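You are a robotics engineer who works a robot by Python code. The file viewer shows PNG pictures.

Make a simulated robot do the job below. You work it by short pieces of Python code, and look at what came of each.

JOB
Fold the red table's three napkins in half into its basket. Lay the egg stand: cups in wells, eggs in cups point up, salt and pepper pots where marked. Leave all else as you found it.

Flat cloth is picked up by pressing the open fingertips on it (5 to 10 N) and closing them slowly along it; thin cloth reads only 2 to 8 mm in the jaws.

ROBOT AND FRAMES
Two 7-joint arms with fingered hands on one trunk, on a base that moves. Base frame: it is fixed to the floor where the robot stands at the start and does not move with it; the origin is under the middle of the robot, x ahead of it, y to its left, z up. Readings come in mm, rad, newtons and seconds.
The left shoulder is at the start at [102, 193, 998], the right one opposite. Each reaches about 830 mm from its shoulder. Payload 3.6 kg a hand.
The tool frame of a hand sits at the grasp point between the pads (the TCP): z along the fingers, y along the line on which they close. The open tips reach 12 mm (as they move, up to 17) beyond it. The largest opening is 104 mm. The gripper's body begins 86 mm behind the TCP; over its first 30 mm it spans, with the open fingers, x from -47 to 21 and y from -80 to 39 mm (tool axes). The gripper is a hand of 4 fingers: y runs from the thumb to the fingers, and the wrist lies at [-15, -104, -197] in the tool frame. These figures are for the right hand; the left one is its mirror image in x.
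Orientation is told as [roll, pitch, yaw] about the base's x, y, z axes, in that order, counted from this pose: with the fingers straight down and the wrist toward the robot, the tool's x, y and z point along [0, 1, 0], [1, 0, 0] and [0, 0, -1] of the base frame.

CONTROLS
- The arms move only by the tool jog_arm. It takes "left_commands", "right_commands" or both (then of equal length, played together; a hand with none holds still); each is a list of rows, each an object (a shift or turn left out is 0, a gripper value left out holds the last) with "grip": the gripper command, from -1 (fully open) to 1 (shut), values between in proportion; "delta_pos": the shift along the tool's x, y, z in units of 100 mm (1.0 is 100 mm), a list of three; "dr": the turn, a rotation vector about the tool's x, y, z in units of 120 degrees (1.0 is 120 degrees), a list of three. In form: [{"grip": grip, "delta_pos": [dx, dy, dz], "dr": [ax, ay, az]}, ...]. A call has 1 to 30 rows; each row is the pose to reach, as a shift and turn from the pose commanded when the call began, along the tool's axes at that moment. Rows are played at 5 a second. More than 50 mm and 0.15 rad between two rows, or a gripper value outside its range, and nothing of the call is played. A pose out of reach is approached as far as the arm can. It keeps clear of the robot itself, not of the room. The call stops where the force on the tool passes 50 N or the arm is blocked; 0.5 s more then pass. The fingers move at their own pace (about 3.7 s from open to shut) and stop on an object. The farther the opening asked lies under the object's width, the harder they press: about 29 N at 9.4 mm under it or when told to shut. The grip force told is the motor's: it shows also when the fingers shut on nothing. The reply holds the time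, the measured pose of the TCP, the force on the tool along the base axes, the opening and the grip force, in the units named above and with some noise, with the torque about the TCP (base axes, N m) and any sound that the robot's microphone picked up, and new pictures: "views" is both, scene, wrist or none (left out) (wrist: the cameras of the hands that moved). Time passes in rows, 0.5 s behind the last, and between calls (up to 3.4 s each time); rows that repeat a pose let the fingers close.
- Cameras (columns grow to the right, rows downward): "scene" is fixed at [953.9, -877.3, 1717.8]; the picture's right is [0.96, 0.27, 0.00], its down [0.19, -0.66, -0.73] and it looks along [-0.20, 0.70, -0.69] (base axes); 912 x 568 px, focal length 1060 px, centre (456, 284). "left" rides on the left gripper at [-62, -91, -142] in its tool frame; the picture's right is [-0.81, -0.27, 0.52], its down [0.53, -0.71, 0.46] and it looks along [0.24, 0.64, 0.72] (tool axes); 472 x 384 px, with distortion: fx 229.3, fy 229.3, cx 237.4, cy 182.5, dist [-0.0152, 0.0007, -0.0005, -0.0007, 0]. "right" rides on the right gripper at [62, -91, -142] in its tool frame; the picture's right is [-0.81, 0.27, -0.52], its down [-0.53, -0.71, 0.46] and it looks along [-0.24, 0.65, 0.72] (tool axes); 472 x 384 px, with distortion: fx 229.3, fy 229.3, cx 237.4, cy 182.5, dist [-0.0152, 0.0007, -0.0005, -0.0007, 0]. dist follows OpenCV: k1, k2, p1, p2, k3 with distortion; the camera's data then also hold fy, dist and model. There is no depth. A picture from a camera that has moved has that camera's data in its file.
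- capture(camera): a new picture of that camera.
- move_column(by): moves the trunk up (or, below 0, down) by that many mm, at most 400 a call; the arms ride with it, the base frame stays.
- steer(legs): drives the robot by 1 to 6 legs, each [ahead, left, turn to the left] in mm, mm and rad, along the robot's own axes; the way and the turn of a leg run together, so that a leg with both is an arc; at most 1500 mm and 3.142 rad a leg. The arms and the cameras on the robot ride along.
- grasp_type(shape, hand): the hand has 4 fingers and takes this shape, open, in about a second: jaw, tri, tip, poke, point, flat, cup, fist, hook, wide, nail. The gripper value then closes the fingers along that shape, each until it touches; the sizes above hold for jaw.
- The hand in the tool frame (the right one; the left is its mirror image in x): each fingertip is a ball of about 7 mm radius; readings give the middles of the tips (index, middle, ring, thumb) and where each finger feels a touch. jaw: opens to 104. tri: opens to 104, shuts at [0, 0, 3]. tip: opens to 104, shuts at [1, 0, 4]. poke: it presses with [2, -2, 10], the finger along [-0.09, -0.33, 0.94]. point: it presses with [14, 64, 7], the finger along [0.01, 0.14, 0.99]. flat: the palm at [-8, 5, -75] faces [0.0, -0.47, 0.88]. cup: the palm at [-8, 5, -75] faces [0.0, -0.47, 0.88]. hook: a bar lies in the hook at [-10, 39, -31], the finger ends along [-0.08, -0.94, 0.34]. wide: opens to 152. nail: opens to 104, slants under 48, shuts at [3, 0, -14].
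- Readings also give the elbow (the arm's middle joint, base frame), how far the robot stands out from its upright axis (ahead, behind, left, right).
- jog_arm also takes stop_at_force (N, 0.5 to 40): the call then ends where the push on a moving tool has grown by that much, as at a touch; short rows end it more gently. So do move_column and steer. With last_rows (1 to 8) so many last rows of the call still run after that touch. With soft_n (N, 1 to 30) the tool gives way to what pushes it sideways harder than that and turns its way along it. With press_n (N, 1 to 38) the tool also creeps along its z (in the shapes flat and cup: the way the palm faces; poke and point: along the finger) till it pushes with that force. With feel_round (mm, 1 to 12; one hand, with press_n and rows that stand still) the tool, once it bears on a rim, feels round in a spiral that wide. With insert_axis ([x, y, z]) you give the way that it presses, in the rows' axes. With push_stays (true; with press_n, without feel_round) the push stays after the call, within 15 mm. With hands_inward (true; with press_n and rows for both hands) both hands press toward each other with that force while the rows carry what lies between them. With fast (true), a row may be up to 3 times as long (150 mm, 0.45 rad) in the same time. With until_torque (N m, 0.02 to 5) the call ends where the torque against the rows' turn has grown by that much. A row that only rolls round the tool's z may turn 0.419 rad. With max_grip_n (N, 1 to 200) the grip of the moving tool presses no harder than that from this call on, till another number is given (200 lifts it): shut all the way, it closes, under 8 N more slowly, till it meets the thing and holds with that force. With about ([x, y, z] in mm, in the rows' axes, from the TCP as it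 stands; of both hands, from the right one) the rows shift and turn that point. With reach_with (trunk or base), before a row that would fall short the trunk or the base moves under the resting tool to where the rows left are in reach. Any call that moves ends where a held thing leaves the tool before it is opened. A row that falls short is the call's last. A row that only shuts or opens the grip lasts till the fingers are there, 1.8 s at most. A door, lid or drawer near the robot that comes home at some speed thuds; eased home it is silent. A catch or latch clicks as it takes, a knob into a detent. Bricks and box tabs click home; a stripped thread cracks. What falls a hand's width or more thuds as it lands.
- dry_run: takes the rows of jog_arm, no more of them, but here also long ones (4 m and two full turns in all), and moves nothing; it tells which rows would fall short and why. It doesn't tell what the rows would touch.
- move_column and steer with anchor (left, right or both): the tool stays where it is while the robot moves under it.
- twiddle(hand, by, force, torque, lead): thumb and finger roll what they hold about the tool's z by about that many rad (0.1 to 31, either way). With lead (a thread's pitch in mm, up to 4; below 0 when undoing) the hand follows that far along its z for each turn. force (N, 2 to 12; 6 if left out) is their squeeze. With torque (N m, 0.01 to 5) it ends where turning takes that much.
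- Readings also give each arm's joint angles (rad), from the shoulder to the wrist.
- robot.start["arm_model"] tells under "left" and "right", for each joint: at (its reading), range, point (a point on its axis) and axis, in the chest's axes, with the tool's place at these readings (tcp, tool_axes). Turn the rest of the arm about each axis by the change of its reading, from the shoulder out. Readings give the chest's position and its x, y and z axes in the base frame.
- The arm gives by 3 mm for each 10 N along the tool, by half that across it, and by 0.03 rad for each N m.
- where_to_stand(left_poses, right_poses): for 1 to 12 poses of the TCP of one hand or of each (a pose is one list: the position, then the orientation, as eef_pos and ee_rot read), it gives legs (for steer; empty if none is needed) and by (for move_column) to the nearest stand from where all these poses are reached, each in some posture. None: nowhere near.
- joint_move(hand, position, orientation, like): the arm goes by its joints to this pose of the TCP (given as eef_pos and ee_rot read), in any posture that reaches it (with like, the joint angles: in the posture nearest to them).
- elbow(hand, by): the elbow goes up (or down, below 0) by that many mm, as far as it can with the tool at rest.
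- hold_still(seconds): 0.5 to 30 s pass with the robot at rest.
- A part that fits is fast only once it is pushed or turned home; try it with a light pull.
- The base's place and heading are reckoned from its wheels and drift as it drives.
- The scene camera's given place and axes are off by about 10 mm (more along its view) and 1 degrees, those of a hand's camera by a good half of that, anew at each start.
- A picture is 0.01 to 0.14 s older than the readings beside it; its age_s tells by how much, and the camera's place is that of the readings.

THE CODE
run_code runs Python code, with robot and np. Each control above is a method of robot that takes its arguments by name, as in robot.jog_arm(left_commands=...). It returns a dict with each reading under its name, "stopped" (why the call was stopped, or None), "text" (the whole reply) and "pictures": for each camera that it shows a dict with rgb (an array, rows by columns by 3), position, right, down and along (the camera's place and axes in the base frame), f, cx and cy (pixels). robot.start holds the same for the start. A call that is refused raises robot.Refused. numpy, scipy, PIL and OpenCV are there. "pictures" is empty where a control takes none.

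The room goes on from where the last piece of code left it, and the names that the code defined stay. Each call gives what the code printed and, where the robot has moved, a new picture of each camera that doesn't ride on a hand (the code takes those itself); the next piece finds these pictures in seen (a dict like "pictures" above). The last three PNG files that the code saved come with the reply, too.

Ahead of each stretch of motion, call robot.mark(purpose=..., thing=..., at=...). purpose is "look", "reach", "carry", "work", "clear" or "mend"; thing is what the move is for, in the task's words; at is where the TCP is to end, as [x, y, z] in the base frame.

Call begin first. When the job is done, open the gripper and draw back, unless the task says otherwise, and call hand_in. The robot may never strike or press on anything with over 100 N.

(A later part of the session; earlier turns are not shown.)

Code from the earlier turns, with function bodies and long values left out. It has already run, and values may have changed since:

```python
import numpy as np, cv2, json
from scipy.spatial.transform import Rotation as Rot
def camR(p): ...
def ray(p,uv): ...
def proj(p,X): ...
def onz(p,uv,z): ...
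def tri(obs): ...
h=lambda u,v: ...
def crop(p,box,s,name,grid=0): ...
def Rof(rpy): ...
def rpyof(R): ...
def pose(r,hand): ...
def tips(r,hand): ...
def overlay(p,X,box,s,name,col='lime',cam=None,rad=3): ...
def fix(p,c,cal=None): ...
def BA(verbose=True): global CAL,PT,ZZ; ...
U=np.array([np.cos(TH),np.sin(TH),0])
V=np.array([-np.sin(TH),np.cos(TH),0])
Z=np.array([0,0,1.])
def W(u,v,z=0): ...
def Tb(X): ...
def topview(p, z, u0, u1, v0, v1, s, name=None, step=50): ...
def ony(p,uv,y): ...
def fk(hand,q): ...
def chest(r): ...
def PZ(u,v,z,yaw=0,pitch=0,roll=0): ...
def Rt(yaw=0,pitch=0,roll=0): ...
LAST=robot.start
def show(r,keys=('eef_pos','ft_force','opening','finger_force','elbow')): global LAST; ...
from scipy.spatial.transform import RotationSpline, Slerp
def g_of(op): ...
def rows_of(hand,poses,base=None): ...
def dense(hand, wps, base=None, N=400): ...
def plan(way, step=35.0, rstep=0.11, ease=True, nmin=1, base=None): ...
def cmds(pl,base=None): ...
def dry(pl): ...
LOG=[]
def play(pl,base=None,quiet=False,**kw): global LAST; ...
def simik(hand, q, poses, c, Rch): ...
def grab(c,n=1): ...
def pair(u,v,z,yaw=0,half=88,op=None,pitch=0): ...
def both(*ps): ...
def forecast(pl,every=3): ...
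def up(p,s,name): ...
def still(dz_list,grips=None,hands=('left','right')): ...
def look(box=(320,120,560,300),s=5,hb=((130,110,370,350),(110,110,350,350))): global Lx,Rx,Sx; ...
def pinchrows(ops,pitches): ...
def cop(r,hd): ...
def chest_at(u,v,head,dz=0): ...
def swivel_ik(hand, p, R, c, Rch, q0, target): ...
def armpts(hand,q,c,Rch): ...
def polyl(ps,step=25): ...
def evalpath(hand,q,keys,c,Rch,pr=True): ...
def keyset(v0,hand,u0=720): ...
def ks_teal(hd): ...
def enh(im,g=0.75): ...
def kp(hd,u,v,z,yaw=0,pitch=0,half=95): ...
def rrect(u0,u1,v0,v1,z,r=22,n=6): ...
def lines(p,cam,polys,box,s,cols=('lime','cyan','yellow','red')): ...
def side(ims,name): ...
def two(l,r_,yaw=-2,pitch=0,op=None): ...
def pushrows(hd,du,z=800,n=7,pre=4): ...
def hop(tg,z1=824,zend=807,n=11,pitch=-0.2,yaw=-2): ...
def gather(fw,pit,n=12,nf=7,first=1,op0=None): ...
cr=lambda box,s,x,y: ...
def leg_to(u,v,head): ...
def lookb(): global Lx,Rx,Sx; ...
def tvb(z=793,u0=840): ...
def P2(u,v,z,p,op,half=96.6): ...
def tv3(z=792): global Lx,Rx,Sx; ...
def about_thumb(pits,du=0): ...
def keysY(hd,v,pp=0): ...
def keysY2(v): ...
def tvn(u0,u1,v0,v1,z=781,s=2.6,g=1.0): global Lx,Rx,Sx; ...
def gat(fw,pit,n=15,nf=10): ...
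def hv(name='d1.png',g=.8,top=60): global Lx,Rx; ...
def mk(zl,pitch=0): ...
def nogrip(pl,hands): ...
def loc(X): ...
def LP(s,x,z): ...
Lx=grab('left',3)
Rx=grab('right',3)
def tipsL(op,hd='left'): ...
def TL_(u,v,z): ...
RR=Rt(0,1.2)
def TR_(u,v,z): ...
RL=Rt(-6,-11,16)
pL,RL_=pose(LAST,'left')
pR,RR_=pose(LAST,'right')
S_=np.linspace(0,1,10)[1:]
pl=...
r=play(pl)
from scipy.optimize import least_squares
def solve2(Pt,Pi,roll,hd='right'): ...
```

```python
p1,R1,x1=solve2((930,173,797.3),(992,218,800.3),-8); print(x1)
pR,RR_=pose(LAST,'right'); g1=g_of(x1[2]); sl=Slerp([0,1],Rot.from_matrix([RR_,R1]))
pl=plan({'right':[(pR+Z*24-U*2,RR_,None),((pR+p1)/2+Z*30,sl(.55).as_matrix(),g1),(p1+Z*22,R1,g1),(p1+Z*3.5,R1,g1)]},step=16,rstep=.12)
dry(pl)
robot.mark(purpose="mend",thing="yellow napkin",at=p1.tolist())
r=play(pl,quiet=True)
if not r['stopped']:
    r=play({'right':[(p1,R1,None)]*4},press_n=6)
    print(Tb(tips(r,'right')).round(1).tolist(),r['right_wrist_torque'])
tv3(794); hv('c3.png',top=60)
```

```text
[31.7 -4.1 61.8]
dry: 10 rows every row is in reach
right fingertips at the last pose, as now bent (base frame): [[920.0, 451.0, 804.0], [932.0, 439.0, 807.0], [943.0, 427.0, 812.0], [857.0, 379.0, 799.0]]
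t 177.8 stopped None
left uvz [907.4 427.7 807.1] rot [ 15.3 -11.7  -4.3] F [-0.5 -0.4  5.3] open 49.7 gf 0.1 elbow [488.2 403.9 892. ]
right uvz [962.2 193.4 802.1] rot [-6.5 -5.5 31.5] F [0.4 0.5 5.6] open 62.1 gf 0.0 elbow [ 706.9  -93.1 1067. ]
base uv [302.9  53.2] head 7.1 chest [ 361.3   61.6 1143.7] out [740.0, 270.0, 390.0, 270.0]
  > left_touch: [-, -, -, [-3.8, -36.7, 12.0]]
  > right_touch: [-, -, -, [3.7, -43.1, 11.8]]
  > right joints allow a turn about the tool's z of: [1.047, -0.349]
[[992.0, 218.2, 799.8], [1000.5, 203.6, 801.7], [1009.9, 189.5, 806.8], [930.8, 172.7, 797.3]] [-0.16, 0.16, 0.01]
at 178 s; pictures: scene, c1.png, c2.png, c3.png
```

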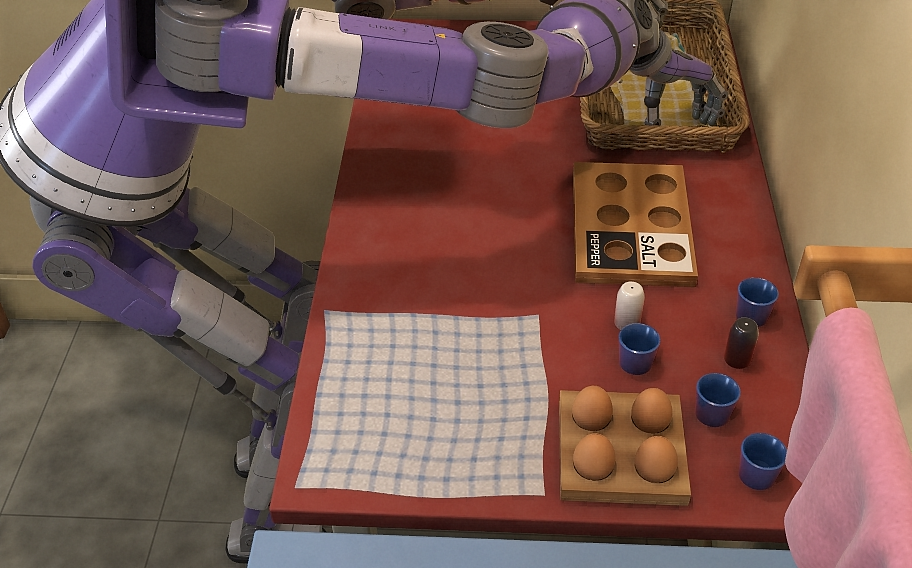

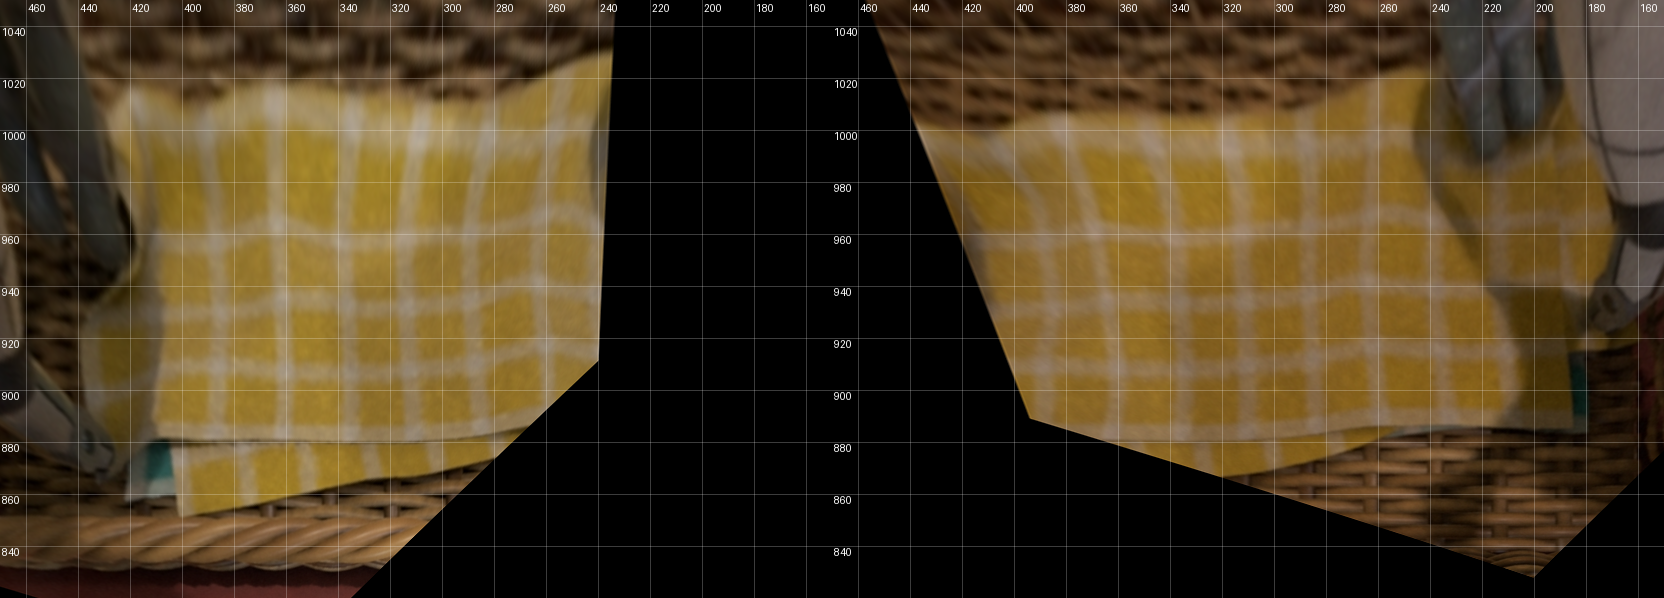

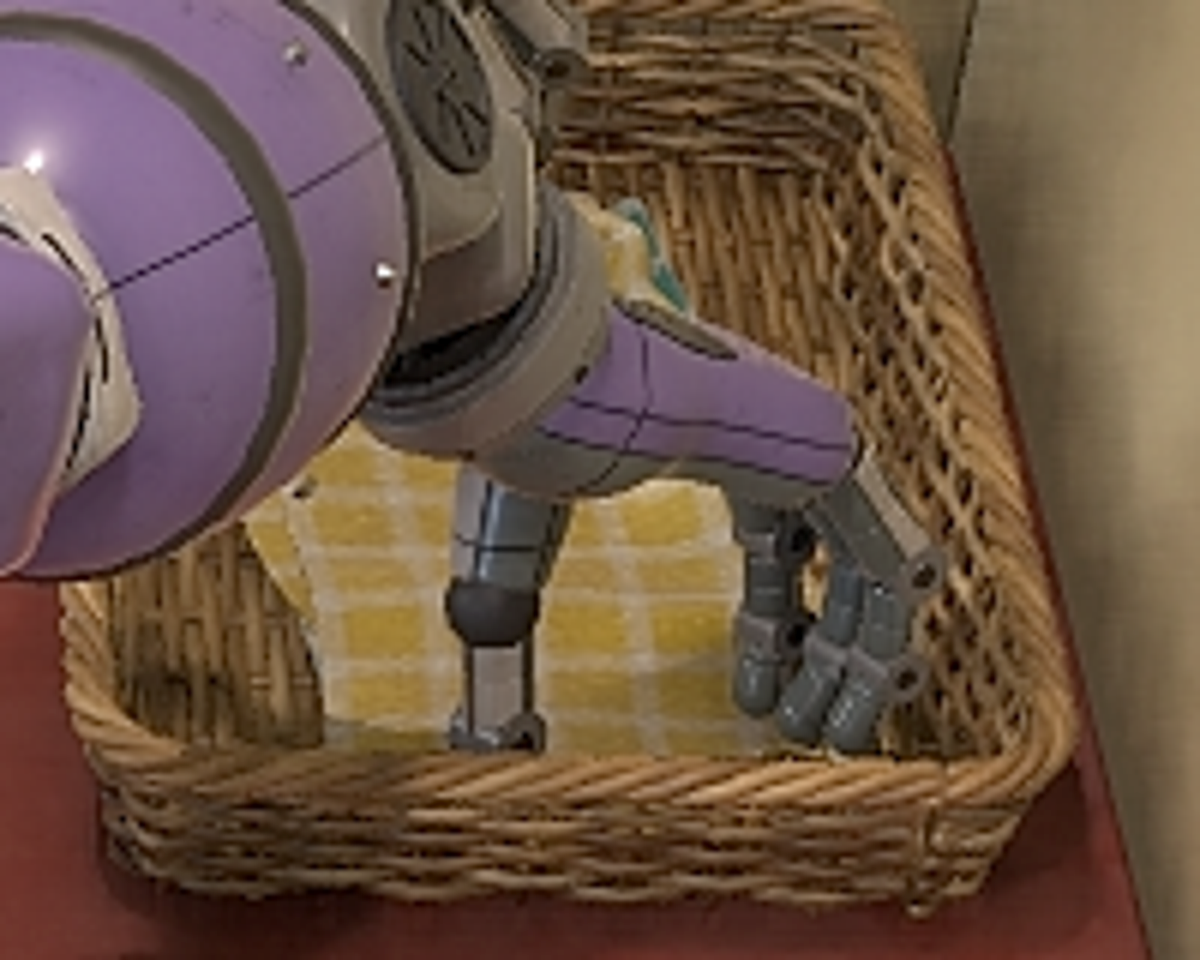

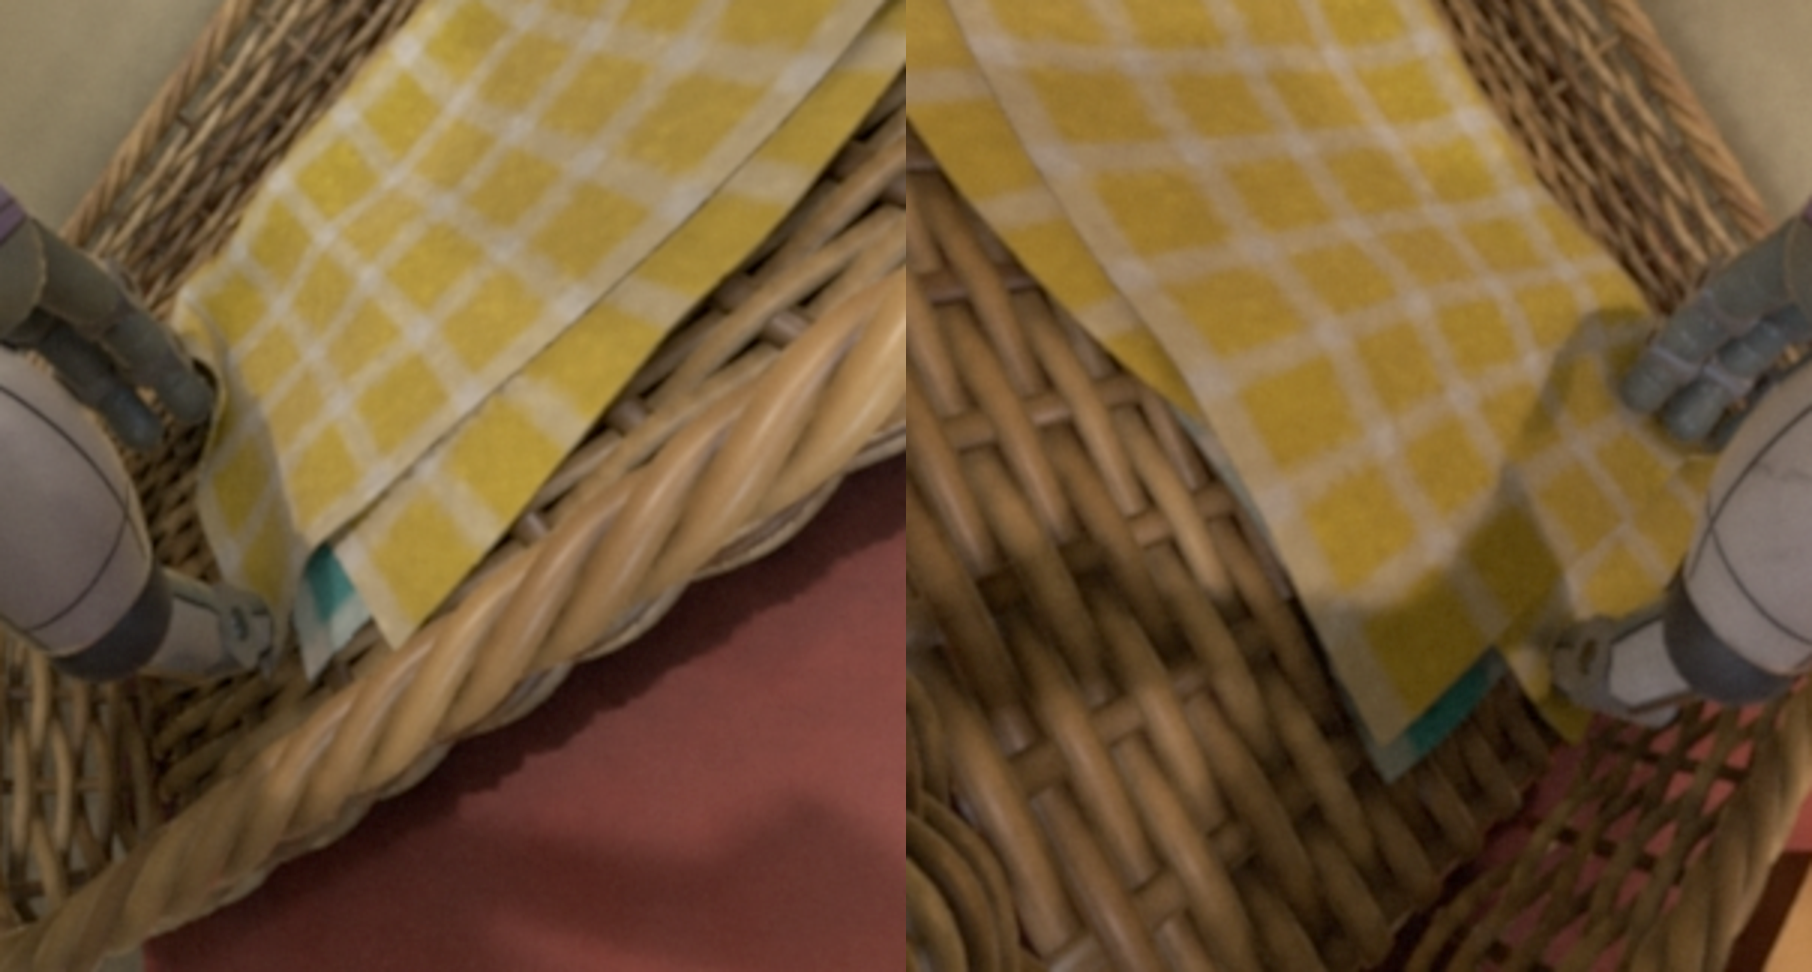

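```python
rows=[]
for s in np.linspace(0,1,10)[1:]:
    p_,R_,x_=solve2((930-36*s,173+5*s,797.3),(992+8*s,218-5*s,800.3-1.6*min(1,s*3)),-8); rows.append((p_,R_,g_of(x_[2])))
rows+=[rows[-1]]
print(x_); robot.mark(purpose="mend",thing="yellow napkin",at=p_.tolist())
r=play({'right':rows},base={'right':(p1,R1)},press_n=6)
print(Tb(tips(r,'right')).round(1).tolist(),r['right_wrist_torque'])
tv3(794); hv('c3.png',top=60)
```

```text
[15.3 -2.  96.9]
t 180.3 stopped None
left uvz [907.7 427.5 807. ] rot [ 15.3 -11.7  -4.3] F [-0.2  0.   5.1] open 50.0 gf 0.1 elbow [488.2 403.9 892. ]
right uvz [947.8 191.9 798.4] rot [-7.6 -2.4 15.2] F [-0.1 -1.1  4.6] open 93.4 gf 0.0 elbow [ 703.3  -69.6 1066. ]
base uv [302.9  53.2] head 7.1 chest [ 361.4   61.6 1143.6] out [730.0, 270.0, 390.0, 260.0]
  > left_touch: [-, -, -, [-4.6, -36.9, 12.6]]
  > right joints allow a turn about the tool's z of: [0.698, -0.524]
[[999.5, 212.9, 795.6], [1003.5, 195.0, 796.6], [1009.4, 180.1, 803.1], [889.7, 176.9, 796.0]] [-0.09, 0.33, 0.08]
at 180 s; pictures: scene, c1.png, c2.png, c3.png
```

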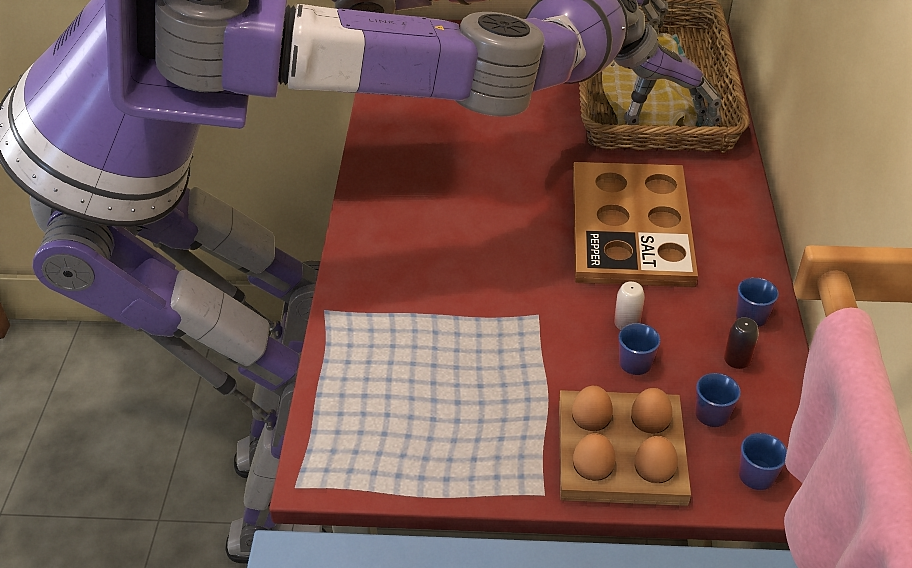

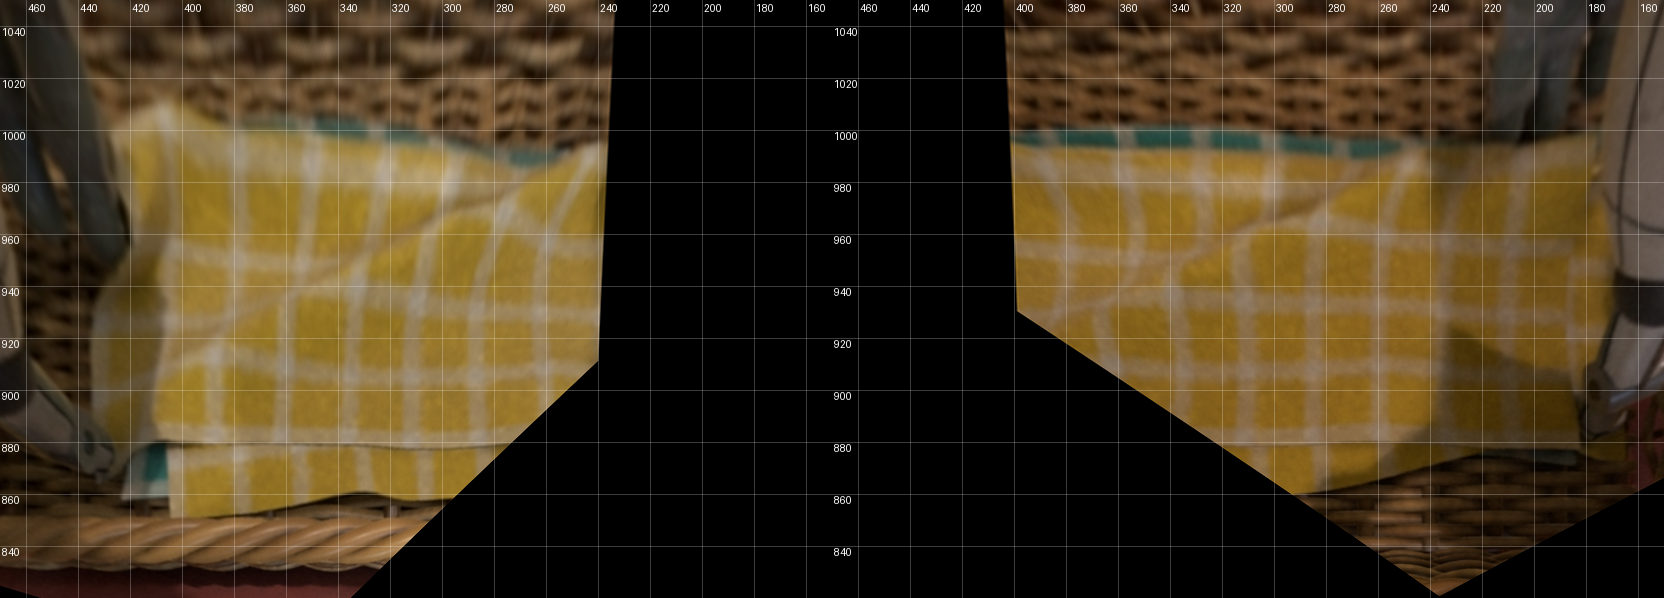

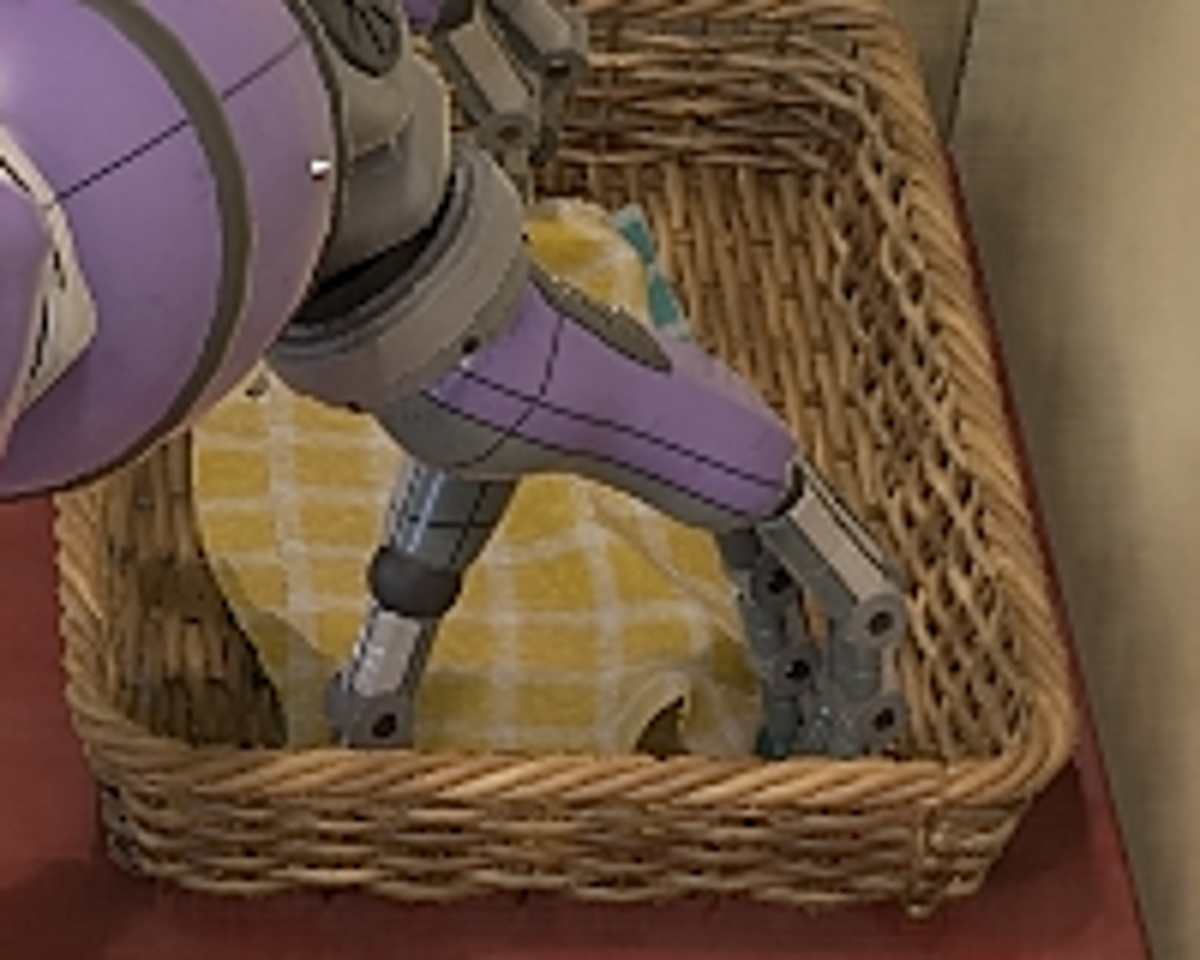

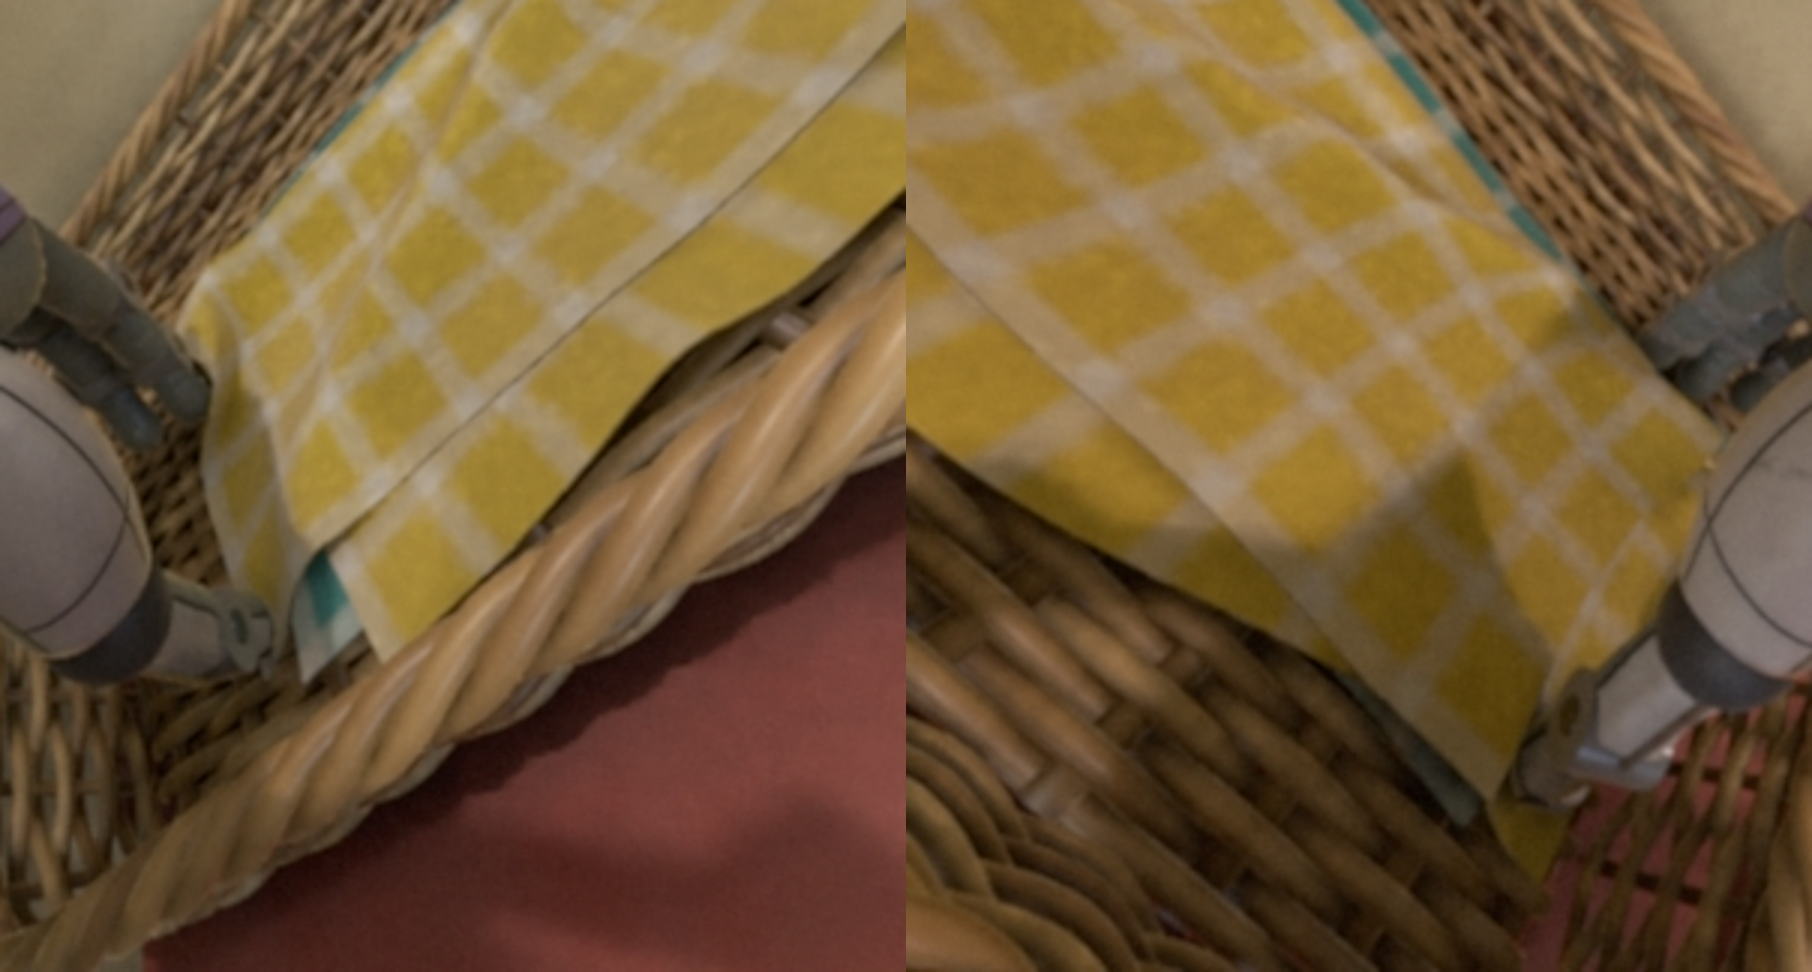

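```python
pL,RL_=pose(LAST,'left'); pR,RR_=pose(LAST,'right'); g44=g_of(44)
robot.mark(purpose="clear",thing="yellow napkin",at=W(870,385,895).tolist())
pl=plan({'left':[(pL+Z*18+U*2,RL_,None),(pL+Z*48+U*3-V*6,Rt(-4,-10,11),g44),(W(890,392,890),Rt(0,-7,0),g44)],
         'right':[(pR+Z*20,RR_,None),(pR+Z*52+V*2-U*8,Rt(10,-4,-5),g_of(80)),(W(890,196,890),Rt(0,-7,0),g44)]},step=22)
dry(pl); forecast(pl)
r=play(pl)
tv3(796); hv('c3.png',top=60)
```

```text
dry: 7 rows every row is in reach
left fingertips at the last pose, as now bent (base frame): [[805.0, 591.0, 886.0], [802.0, 608.0, 886.0], [799.0, 625.0, 891.0], [742.0, 582.0, 880.0]]
right fingertips at the last pose, as now bent (base frame): [[871.0, 418.0, 890.0], [875.0, 402.0, 890.0], [879.0, 386.0, 894.0], [761.0, 386.0, 878.0]]
left elbow [[492, 405, 895], [518, 408, 914], [521, 404, 913], [521, 404, 913]] err 0.2 q [1.13, 0.43, -0.09, 1.71, 0.49, -1.48, 0.04]
right elbow [[705, -73, 1072], [712, -93, 1097], [713, -103, 1104], [713, -103, 1104]] err 0.2 q [2.02, 0.14, -1.66, 1.51, -2.42, 1.45, -1.55]
t 182.2 stopped None
left uvz [889.7 392.2 886.8] rot [ 0.3 -7.1 -0. ] F [ 0.3 -0.1 -0.2] open 44.0 gf 0.1 elbow [519.2 404.7 912. ]
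right uvz [889.9 196.3 887.3] rot [ 0.3 -7.5 -0.2] F [ 0.5 -0.4  0.7] open 45.9 gf 4.3 elbow [ 713.7 -103.  1103. ]
base uv [302.9  53.2] head 7.1 chest [ 362.1   61.9 1143.6] out [680.0, 270.0, 390.0, 260.0]
  > left joints allow a turn about the tool's z of: [1.745, -0.873]
  > right joints allow a turn about the tool's z of: [1.222, -1.047]
at 182 s; pictures: scene, c1.png, c2.png, c3.png
```

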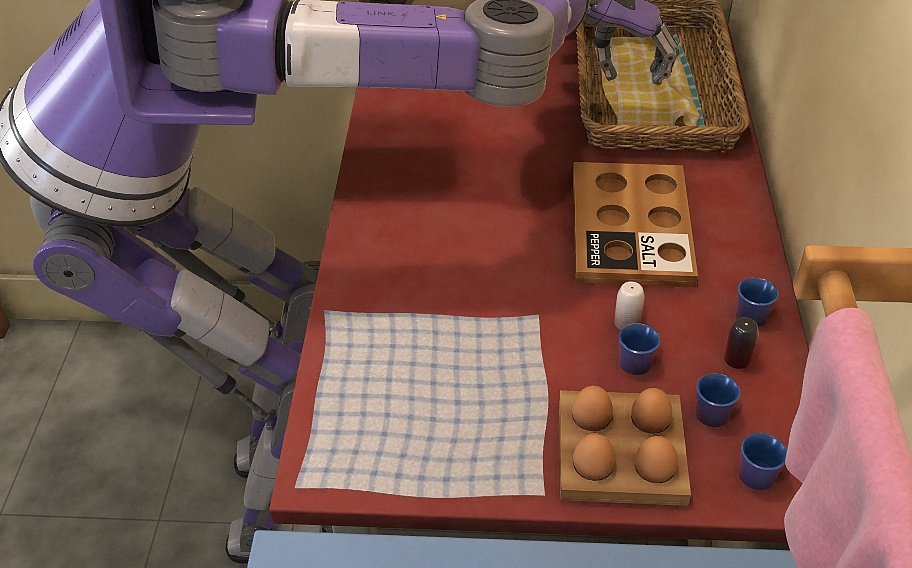

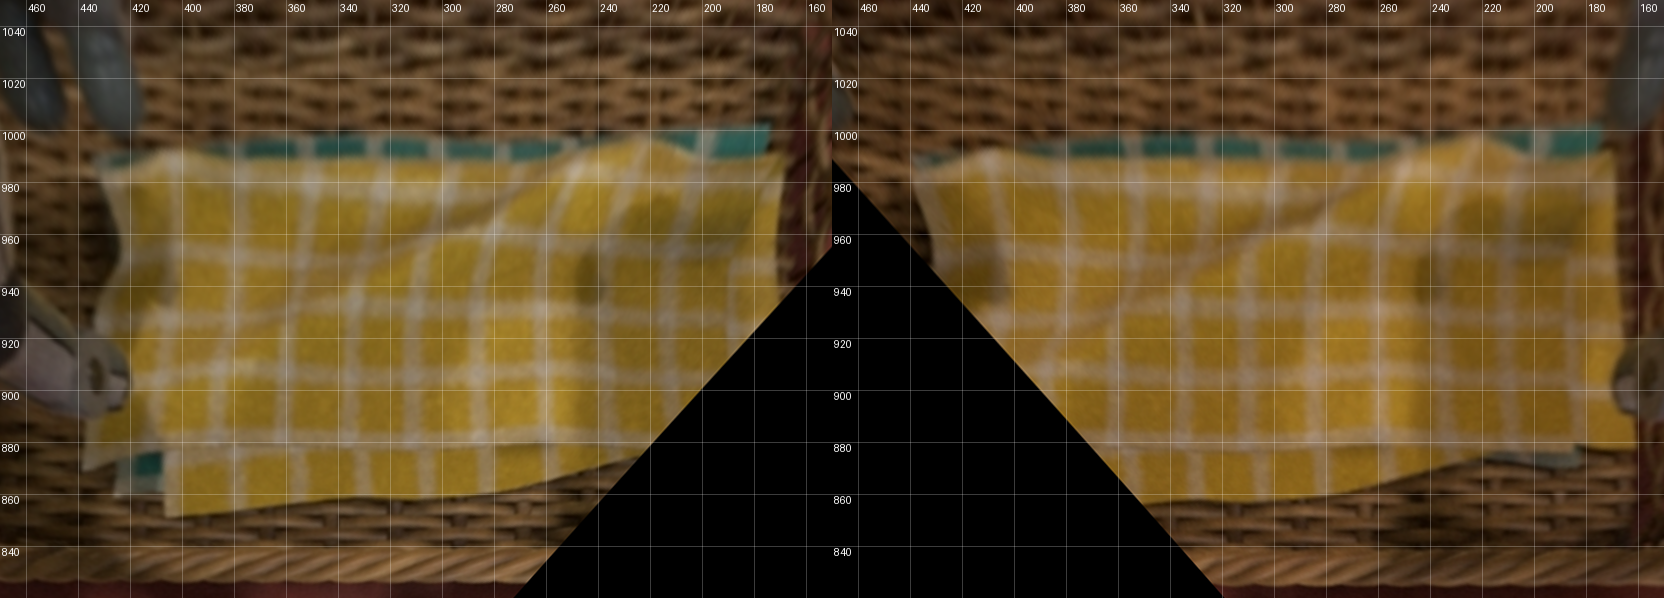

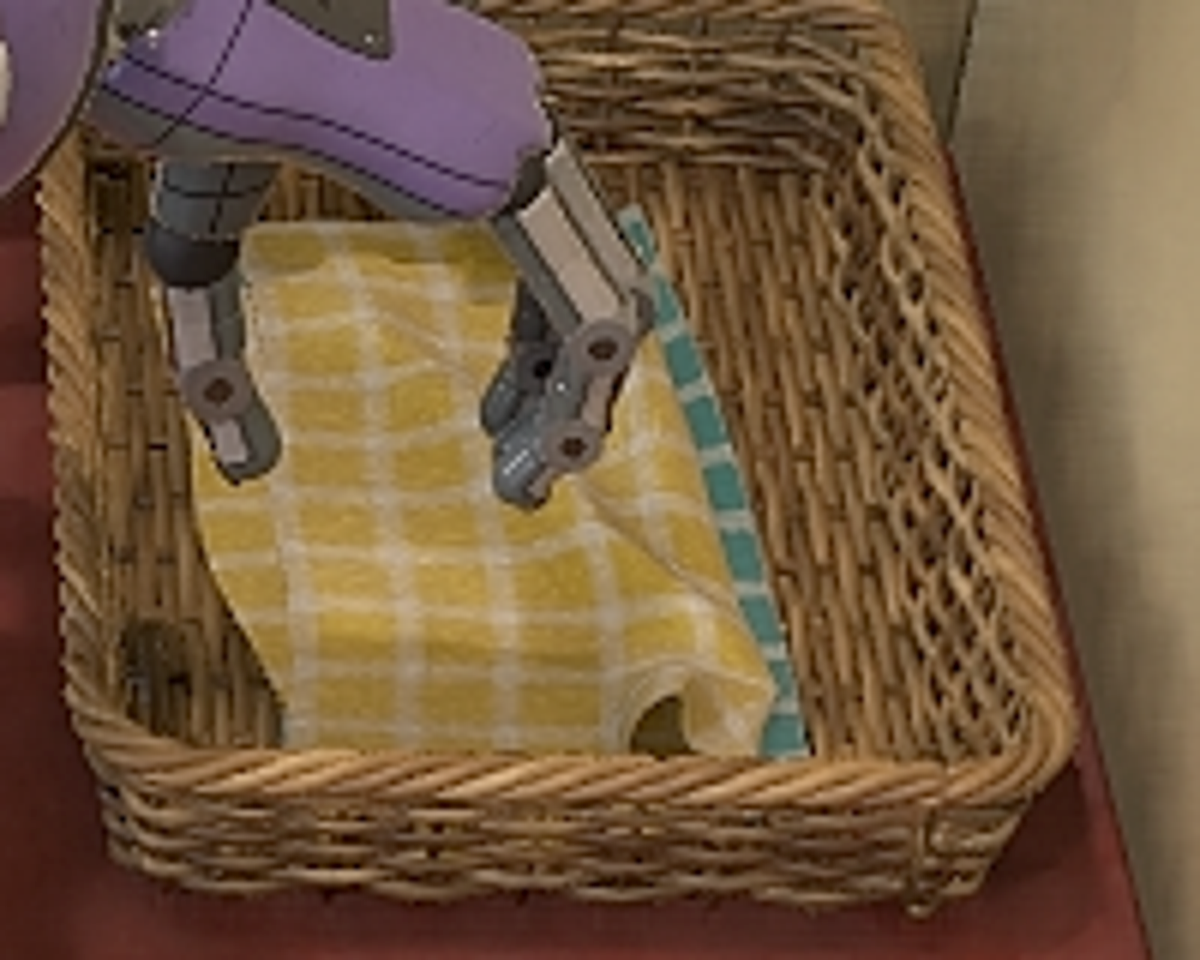

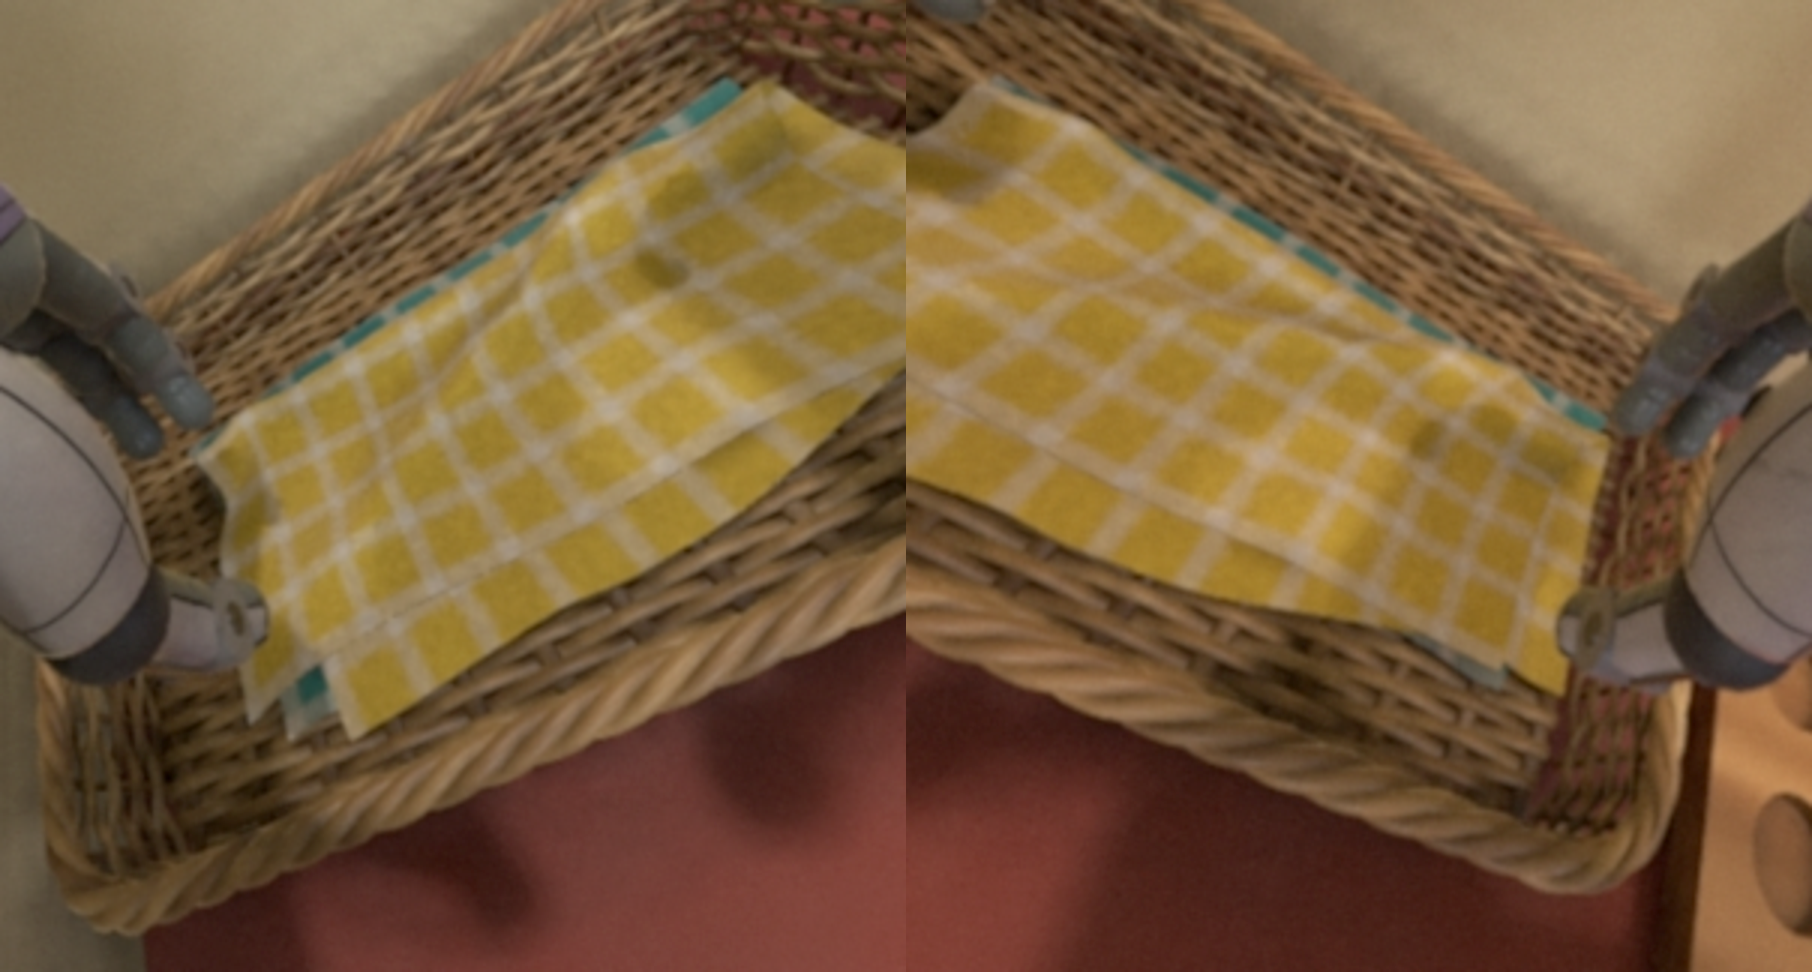

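```python
c,Rch=chest(LAST); B0=np.array([302.9,53.2,7.1])
def rel(B,u,v,z,yaw=0,pitch=0,to=B0):
    # pose wanted when the base stands at B, expressed for the base at `to`
    a=np.radians(to[2]-B[2]); d=np.array([u-B[0],v-B[1]]); d=np.array([[np.cos(a),-np.sin(a)],[np.sin(a),np.cos(a)]])@d
    return W(to[0]+d[0],to[1]+d[1],z),Rt(yaw+to[2]-B[2],pitch)
for B in[(185,-330,3),(185,-400,7),(200,-250,0)]:
    print('stand',B)
    for hd,v,vb in(('left',-210,403),('right',-406,207)):
        K=[pose(LAST,hd),rel(B,640,v,885,0,-6),rel(B,625,v,795,0,-6),rel(B,657,v,792,0,0),rel(B,665,v,935,0,-10),(W(785,vb,935),Rt(0,-10)),(W(990,vb,825),Rt(0,-6))]
        evalpath(hd,LAST[hd+'_joint angles'],K,c,Rch)
```

```text
stand (185, -330, 3)
  left to [748. 205. 885.] elbow [472. 327. 852.] maxv el/fore/wr 405.0 406.0 406.0 minz 852.0 d 278.0 margin 0.12 err 0.2
  left to [733. 204. 795.] elbow [395. 341. 835.] maxv el/fore/wr 341.0 269.0 212.0 minz 835.0 d 299.0 margin 0.12 err 0.2
  left to [765. 207. 792.] elbow [440. 331. 841.] maxv el/fore/wr 341.0 269.0 214.0 minz 835.0 d 339.0 margin 0.21 err 0.2
  left to [773. 207. 935.] elbow [515. 324. 872.] maxv el/fore/wr 331.0 267.0 214.0 minz 841.0 d 284.0 margin 0.05 err 0.0
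  left to [785. 403. 935.] elbow [461. 422. 890.] maxv el/fore/wr 422.0 420.0 418.0 minz 872.0 d 335.0 margin 0.05 err 0.2
  left to [990. 403. 825.] elbow [586. 367. 953.] maxv el/fore/wr 422.0 420.0 418.0 minz 890.0 d 549.0 margin 0.3 err 0.2
  right to [762.  10. 885.] elbow [ 663. -300. 1109.] maxv el/fore/wr -103.0 53.0 181.0 minz 1103.0 d 269.0 margin 0.1 err 0.2
  right to [747.   9. 795.] elbow [ 658. -292. 1058.] maxv el/fore/wr -292.0 -140.0 -14.0 minz 1058.0 d 291.0 margin 0.03 err 0.2
  right to [779.  11. 792.] elbow [ 664. -289. 1071.] maxv el/fore/wr -289.0 -136.0 -11.0 minz 1058.0 d 330.0 margin 0.03 err 0.1
  right to [787.  12. 935.] elbow [ 663. -301. 1137.] maxv el/fore/wr -289.0 -136.0 -11.0 minz 1071.0 d 274.0 margin 0.12 err 0.0
  right to [785. 207. 935.] elbow [ 714.  -89. 1131.] maxv el/fore/wr -89.0 65.0 192.0 minz 1131.0 d 403.0 margin 0.12 err 0.2
  right to [990. 207. 825.] elbow [ 696.  -34. 1072.] maxv el/fore/wr -34.0 90.0 192.0 minz 1072.0 d 575.0 margin 0.24 err 0.2
stand (185, -400, 7)
  left to [758. 244. 885.] elbow [463. 355. 857.] maxv el/fore/wr 405.0 406.0 406.0 minz 857.0 d 285.0 margin 0.16 err 0.2
  left to [743. 244. 795.] elbow [386. 359. 839.] maxv el/fore/wr 359.0 304.0 259.0 minz 839.0 d 304.0 margin 0.16 err 0.2
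  left to [775. 244. 792.] elbow [436. 350. 846.] maxv el/fore/wr 359.0 304.0 259.0 minz 839.0 d 346.0 margin 0.23 err 0.2
  left to [783. 244. 935.] elbow [505. 352. 876.] maxv el/fore/wr 353.0 301.0 259.0 minz 846.0 d 291.0 margin 0.14 err 0.0
  left to [785. 403. 935.] elbow [460. 425. 891.] maxv el/fore/wr 425.0 421.0 418.0 minz 876.0 d 335.0 margin 0.14 err 0.1
  left to [990. 403. 825.] elbow [586. 368. 954.] maxv el/fore/wr 425.0 421.0 418.0 minz 891.0 d 549.0 margin 0.31 err 0.2
  right to [758.  48. 885.] elbow [ 690. -249. 1103.] maxv el/fore/wr -103.0 53.0 181.0 minz 1103.0 d 288.0 margin 0.17 err 0.1
  right to [743.  48. 795.] elbow [ 683. -240. 1051.] maxv el/fore/wr -240.0 -90.0 33.0 minz 1051.0 d 309.0 margin 0.1 err 0.1
  right to [775.  48. 792.] elbow [ 684. -246. 1064.] maxv el/fore/wr -240.0 -90.0 33.0 minz 1051.0 d 343.0 margin 0.1 err 0.0
  right to [783.  48. 935.] elbow [ 690. -252. 1135.] maxv el/fore/wr -246.0 -93.0 33.0 minz 1064.0 d 292.0 margin 0.19 err 0.0
  right to [785. 207. 935.] elbow [ 714.  -89. 1130.] maxv el/fore/wr -89.0 65.0 192.0 minz 1130.0 d 403.0 margin 0.19 err 0.2
  right to [990. 207. 825.] elbow [ 696.  -35. 1072.] maxv el/fore/wr -35.0 90.0 192.0 minz 1072.0 d 575.0 margin 0.24 err 0.2
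stand (200, -250, 0)
  left to [735. 147. 885.] elbow [484. 285. 849.] maxv el/fore/wr 405.0 406.0 406.0 minz 849.0 d 283.0 margin 0.03 err 0.2
  left to [720. 145. 795.] elbow [411. 312. 830.] maxv el/fore/wr 312.0 220.0 147.0 minz 830.0 d 304.0 margin 0.03 err 0.2
  left to [751. 149. 792.] elbow [449. 301. 838.] maxv el/fore/wr 312.0 220.0 151.0 minz 830.0 d 340.0 margin 0.23 err 0.2
  left to [759. 150. 935.] elbow [519. 263. 866.] maxv el/fore/wr 301.0 219.0 151.0 minz 838.0 d 287.0 margin 0.0 err 10.1
  left to [785. 403. 935.] elbow [482. 382. 876.] maxv el/fore/wr 382.0 402.0 418.0 minz 859.0 d 335.0 margin 0.0 err 5.0
  left to [990. 403. 825.] elbow [591. 349. 949.] maxv el/fore/wr 382.0 402.0 418.0 minz 876.0 d 549.0 margin 0.21 err 0.2
  right to [759. -47. 885.] elbow [ 609. -362. 1115.] maxv el/fore/wr -103.0 53.0 181.0 minz 1103.0 d 248.0 margin 0.02 err 0.2
  right to [744. -49. 795.] elbow [ 611. -353. 1073.] maxv el/fore/wr -353.0 -203.0 -78.0 minz 1073.0 d 272.0 margin 0.0 err 15.2
  right to [776. -45. 792.] elbow [ 627. -341. 1088.] maxv el/fore/wr -341.0 -194.0 -73.0 minz 1075.0 d 312.0 margin 0.0 err 15.0
  right to [784. -44. 935.] elbow [ 611. -361. 1143.] maxv el/fore/wr -341.0 -194.0 -73.0 minz 1088.0 d 253.0 margin 0.04 err 0.1
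  right to [785. 207. 935.] elbow [ 714.  -89. 1139.] maxv el/fore/wr -89.0 66.0 192.0 minz 1139.0 d 403.0 margin 0.04 err 0.2
  right to [990. 207. 825.] elbow [ 696.  -34. 1075.] maxv el/fore/wr -34.0 90.0 192.0 minz 1075.0 d 575.0 margin 0.26 err 0.2
at 182 s; pictures: none, as the robot has not moved
```

```python
robot.mark(purpose="reach",thing="white napkin",at=W(625,-210,795).tolist())
leg=leg_to(150,-400,7.1); print(leg)
r=robot.steer(legs=[leg]); LOG.append(r); show(r)
Lx=grab('left',3);Rx=grab('right',3);Sx=grab('scene',3)
L3,R3,S3=Lx,Rx,Sx
side([enh(crop(Lx,(0,0,472,384),2,None),.8),enh(crop(Rx,(0,0,472,384),2,None),.8)],'d2.png')
```

```text
[-207.86287433990546, -430.7128183582213, -0.0007248709013145116]
t 186.6 stopped None
left uvz [741.8 -64.3 886.2] rot [-0.2 -7.1 -0.7] F [ 0.1 -0.2 -0.4] open 44.0 gf 0.0 elbow [371.  -48.2 912. ]
right uvz [ 739.5 -260.   887.1] rot [ 0.1 -7.5 -0.8] F [ 0.8 -0.4  0.3] open 43.7 gf 0.2 elbow [ 560.  -557.6 1103. ]
base uv [ 150.  -395.2] head 6.3 chest [ 210.1 -388.6 1143.6] out [690.0, 270.0, 380.0, 260.0]
at 187 s; pictures: scene, d2.png
```

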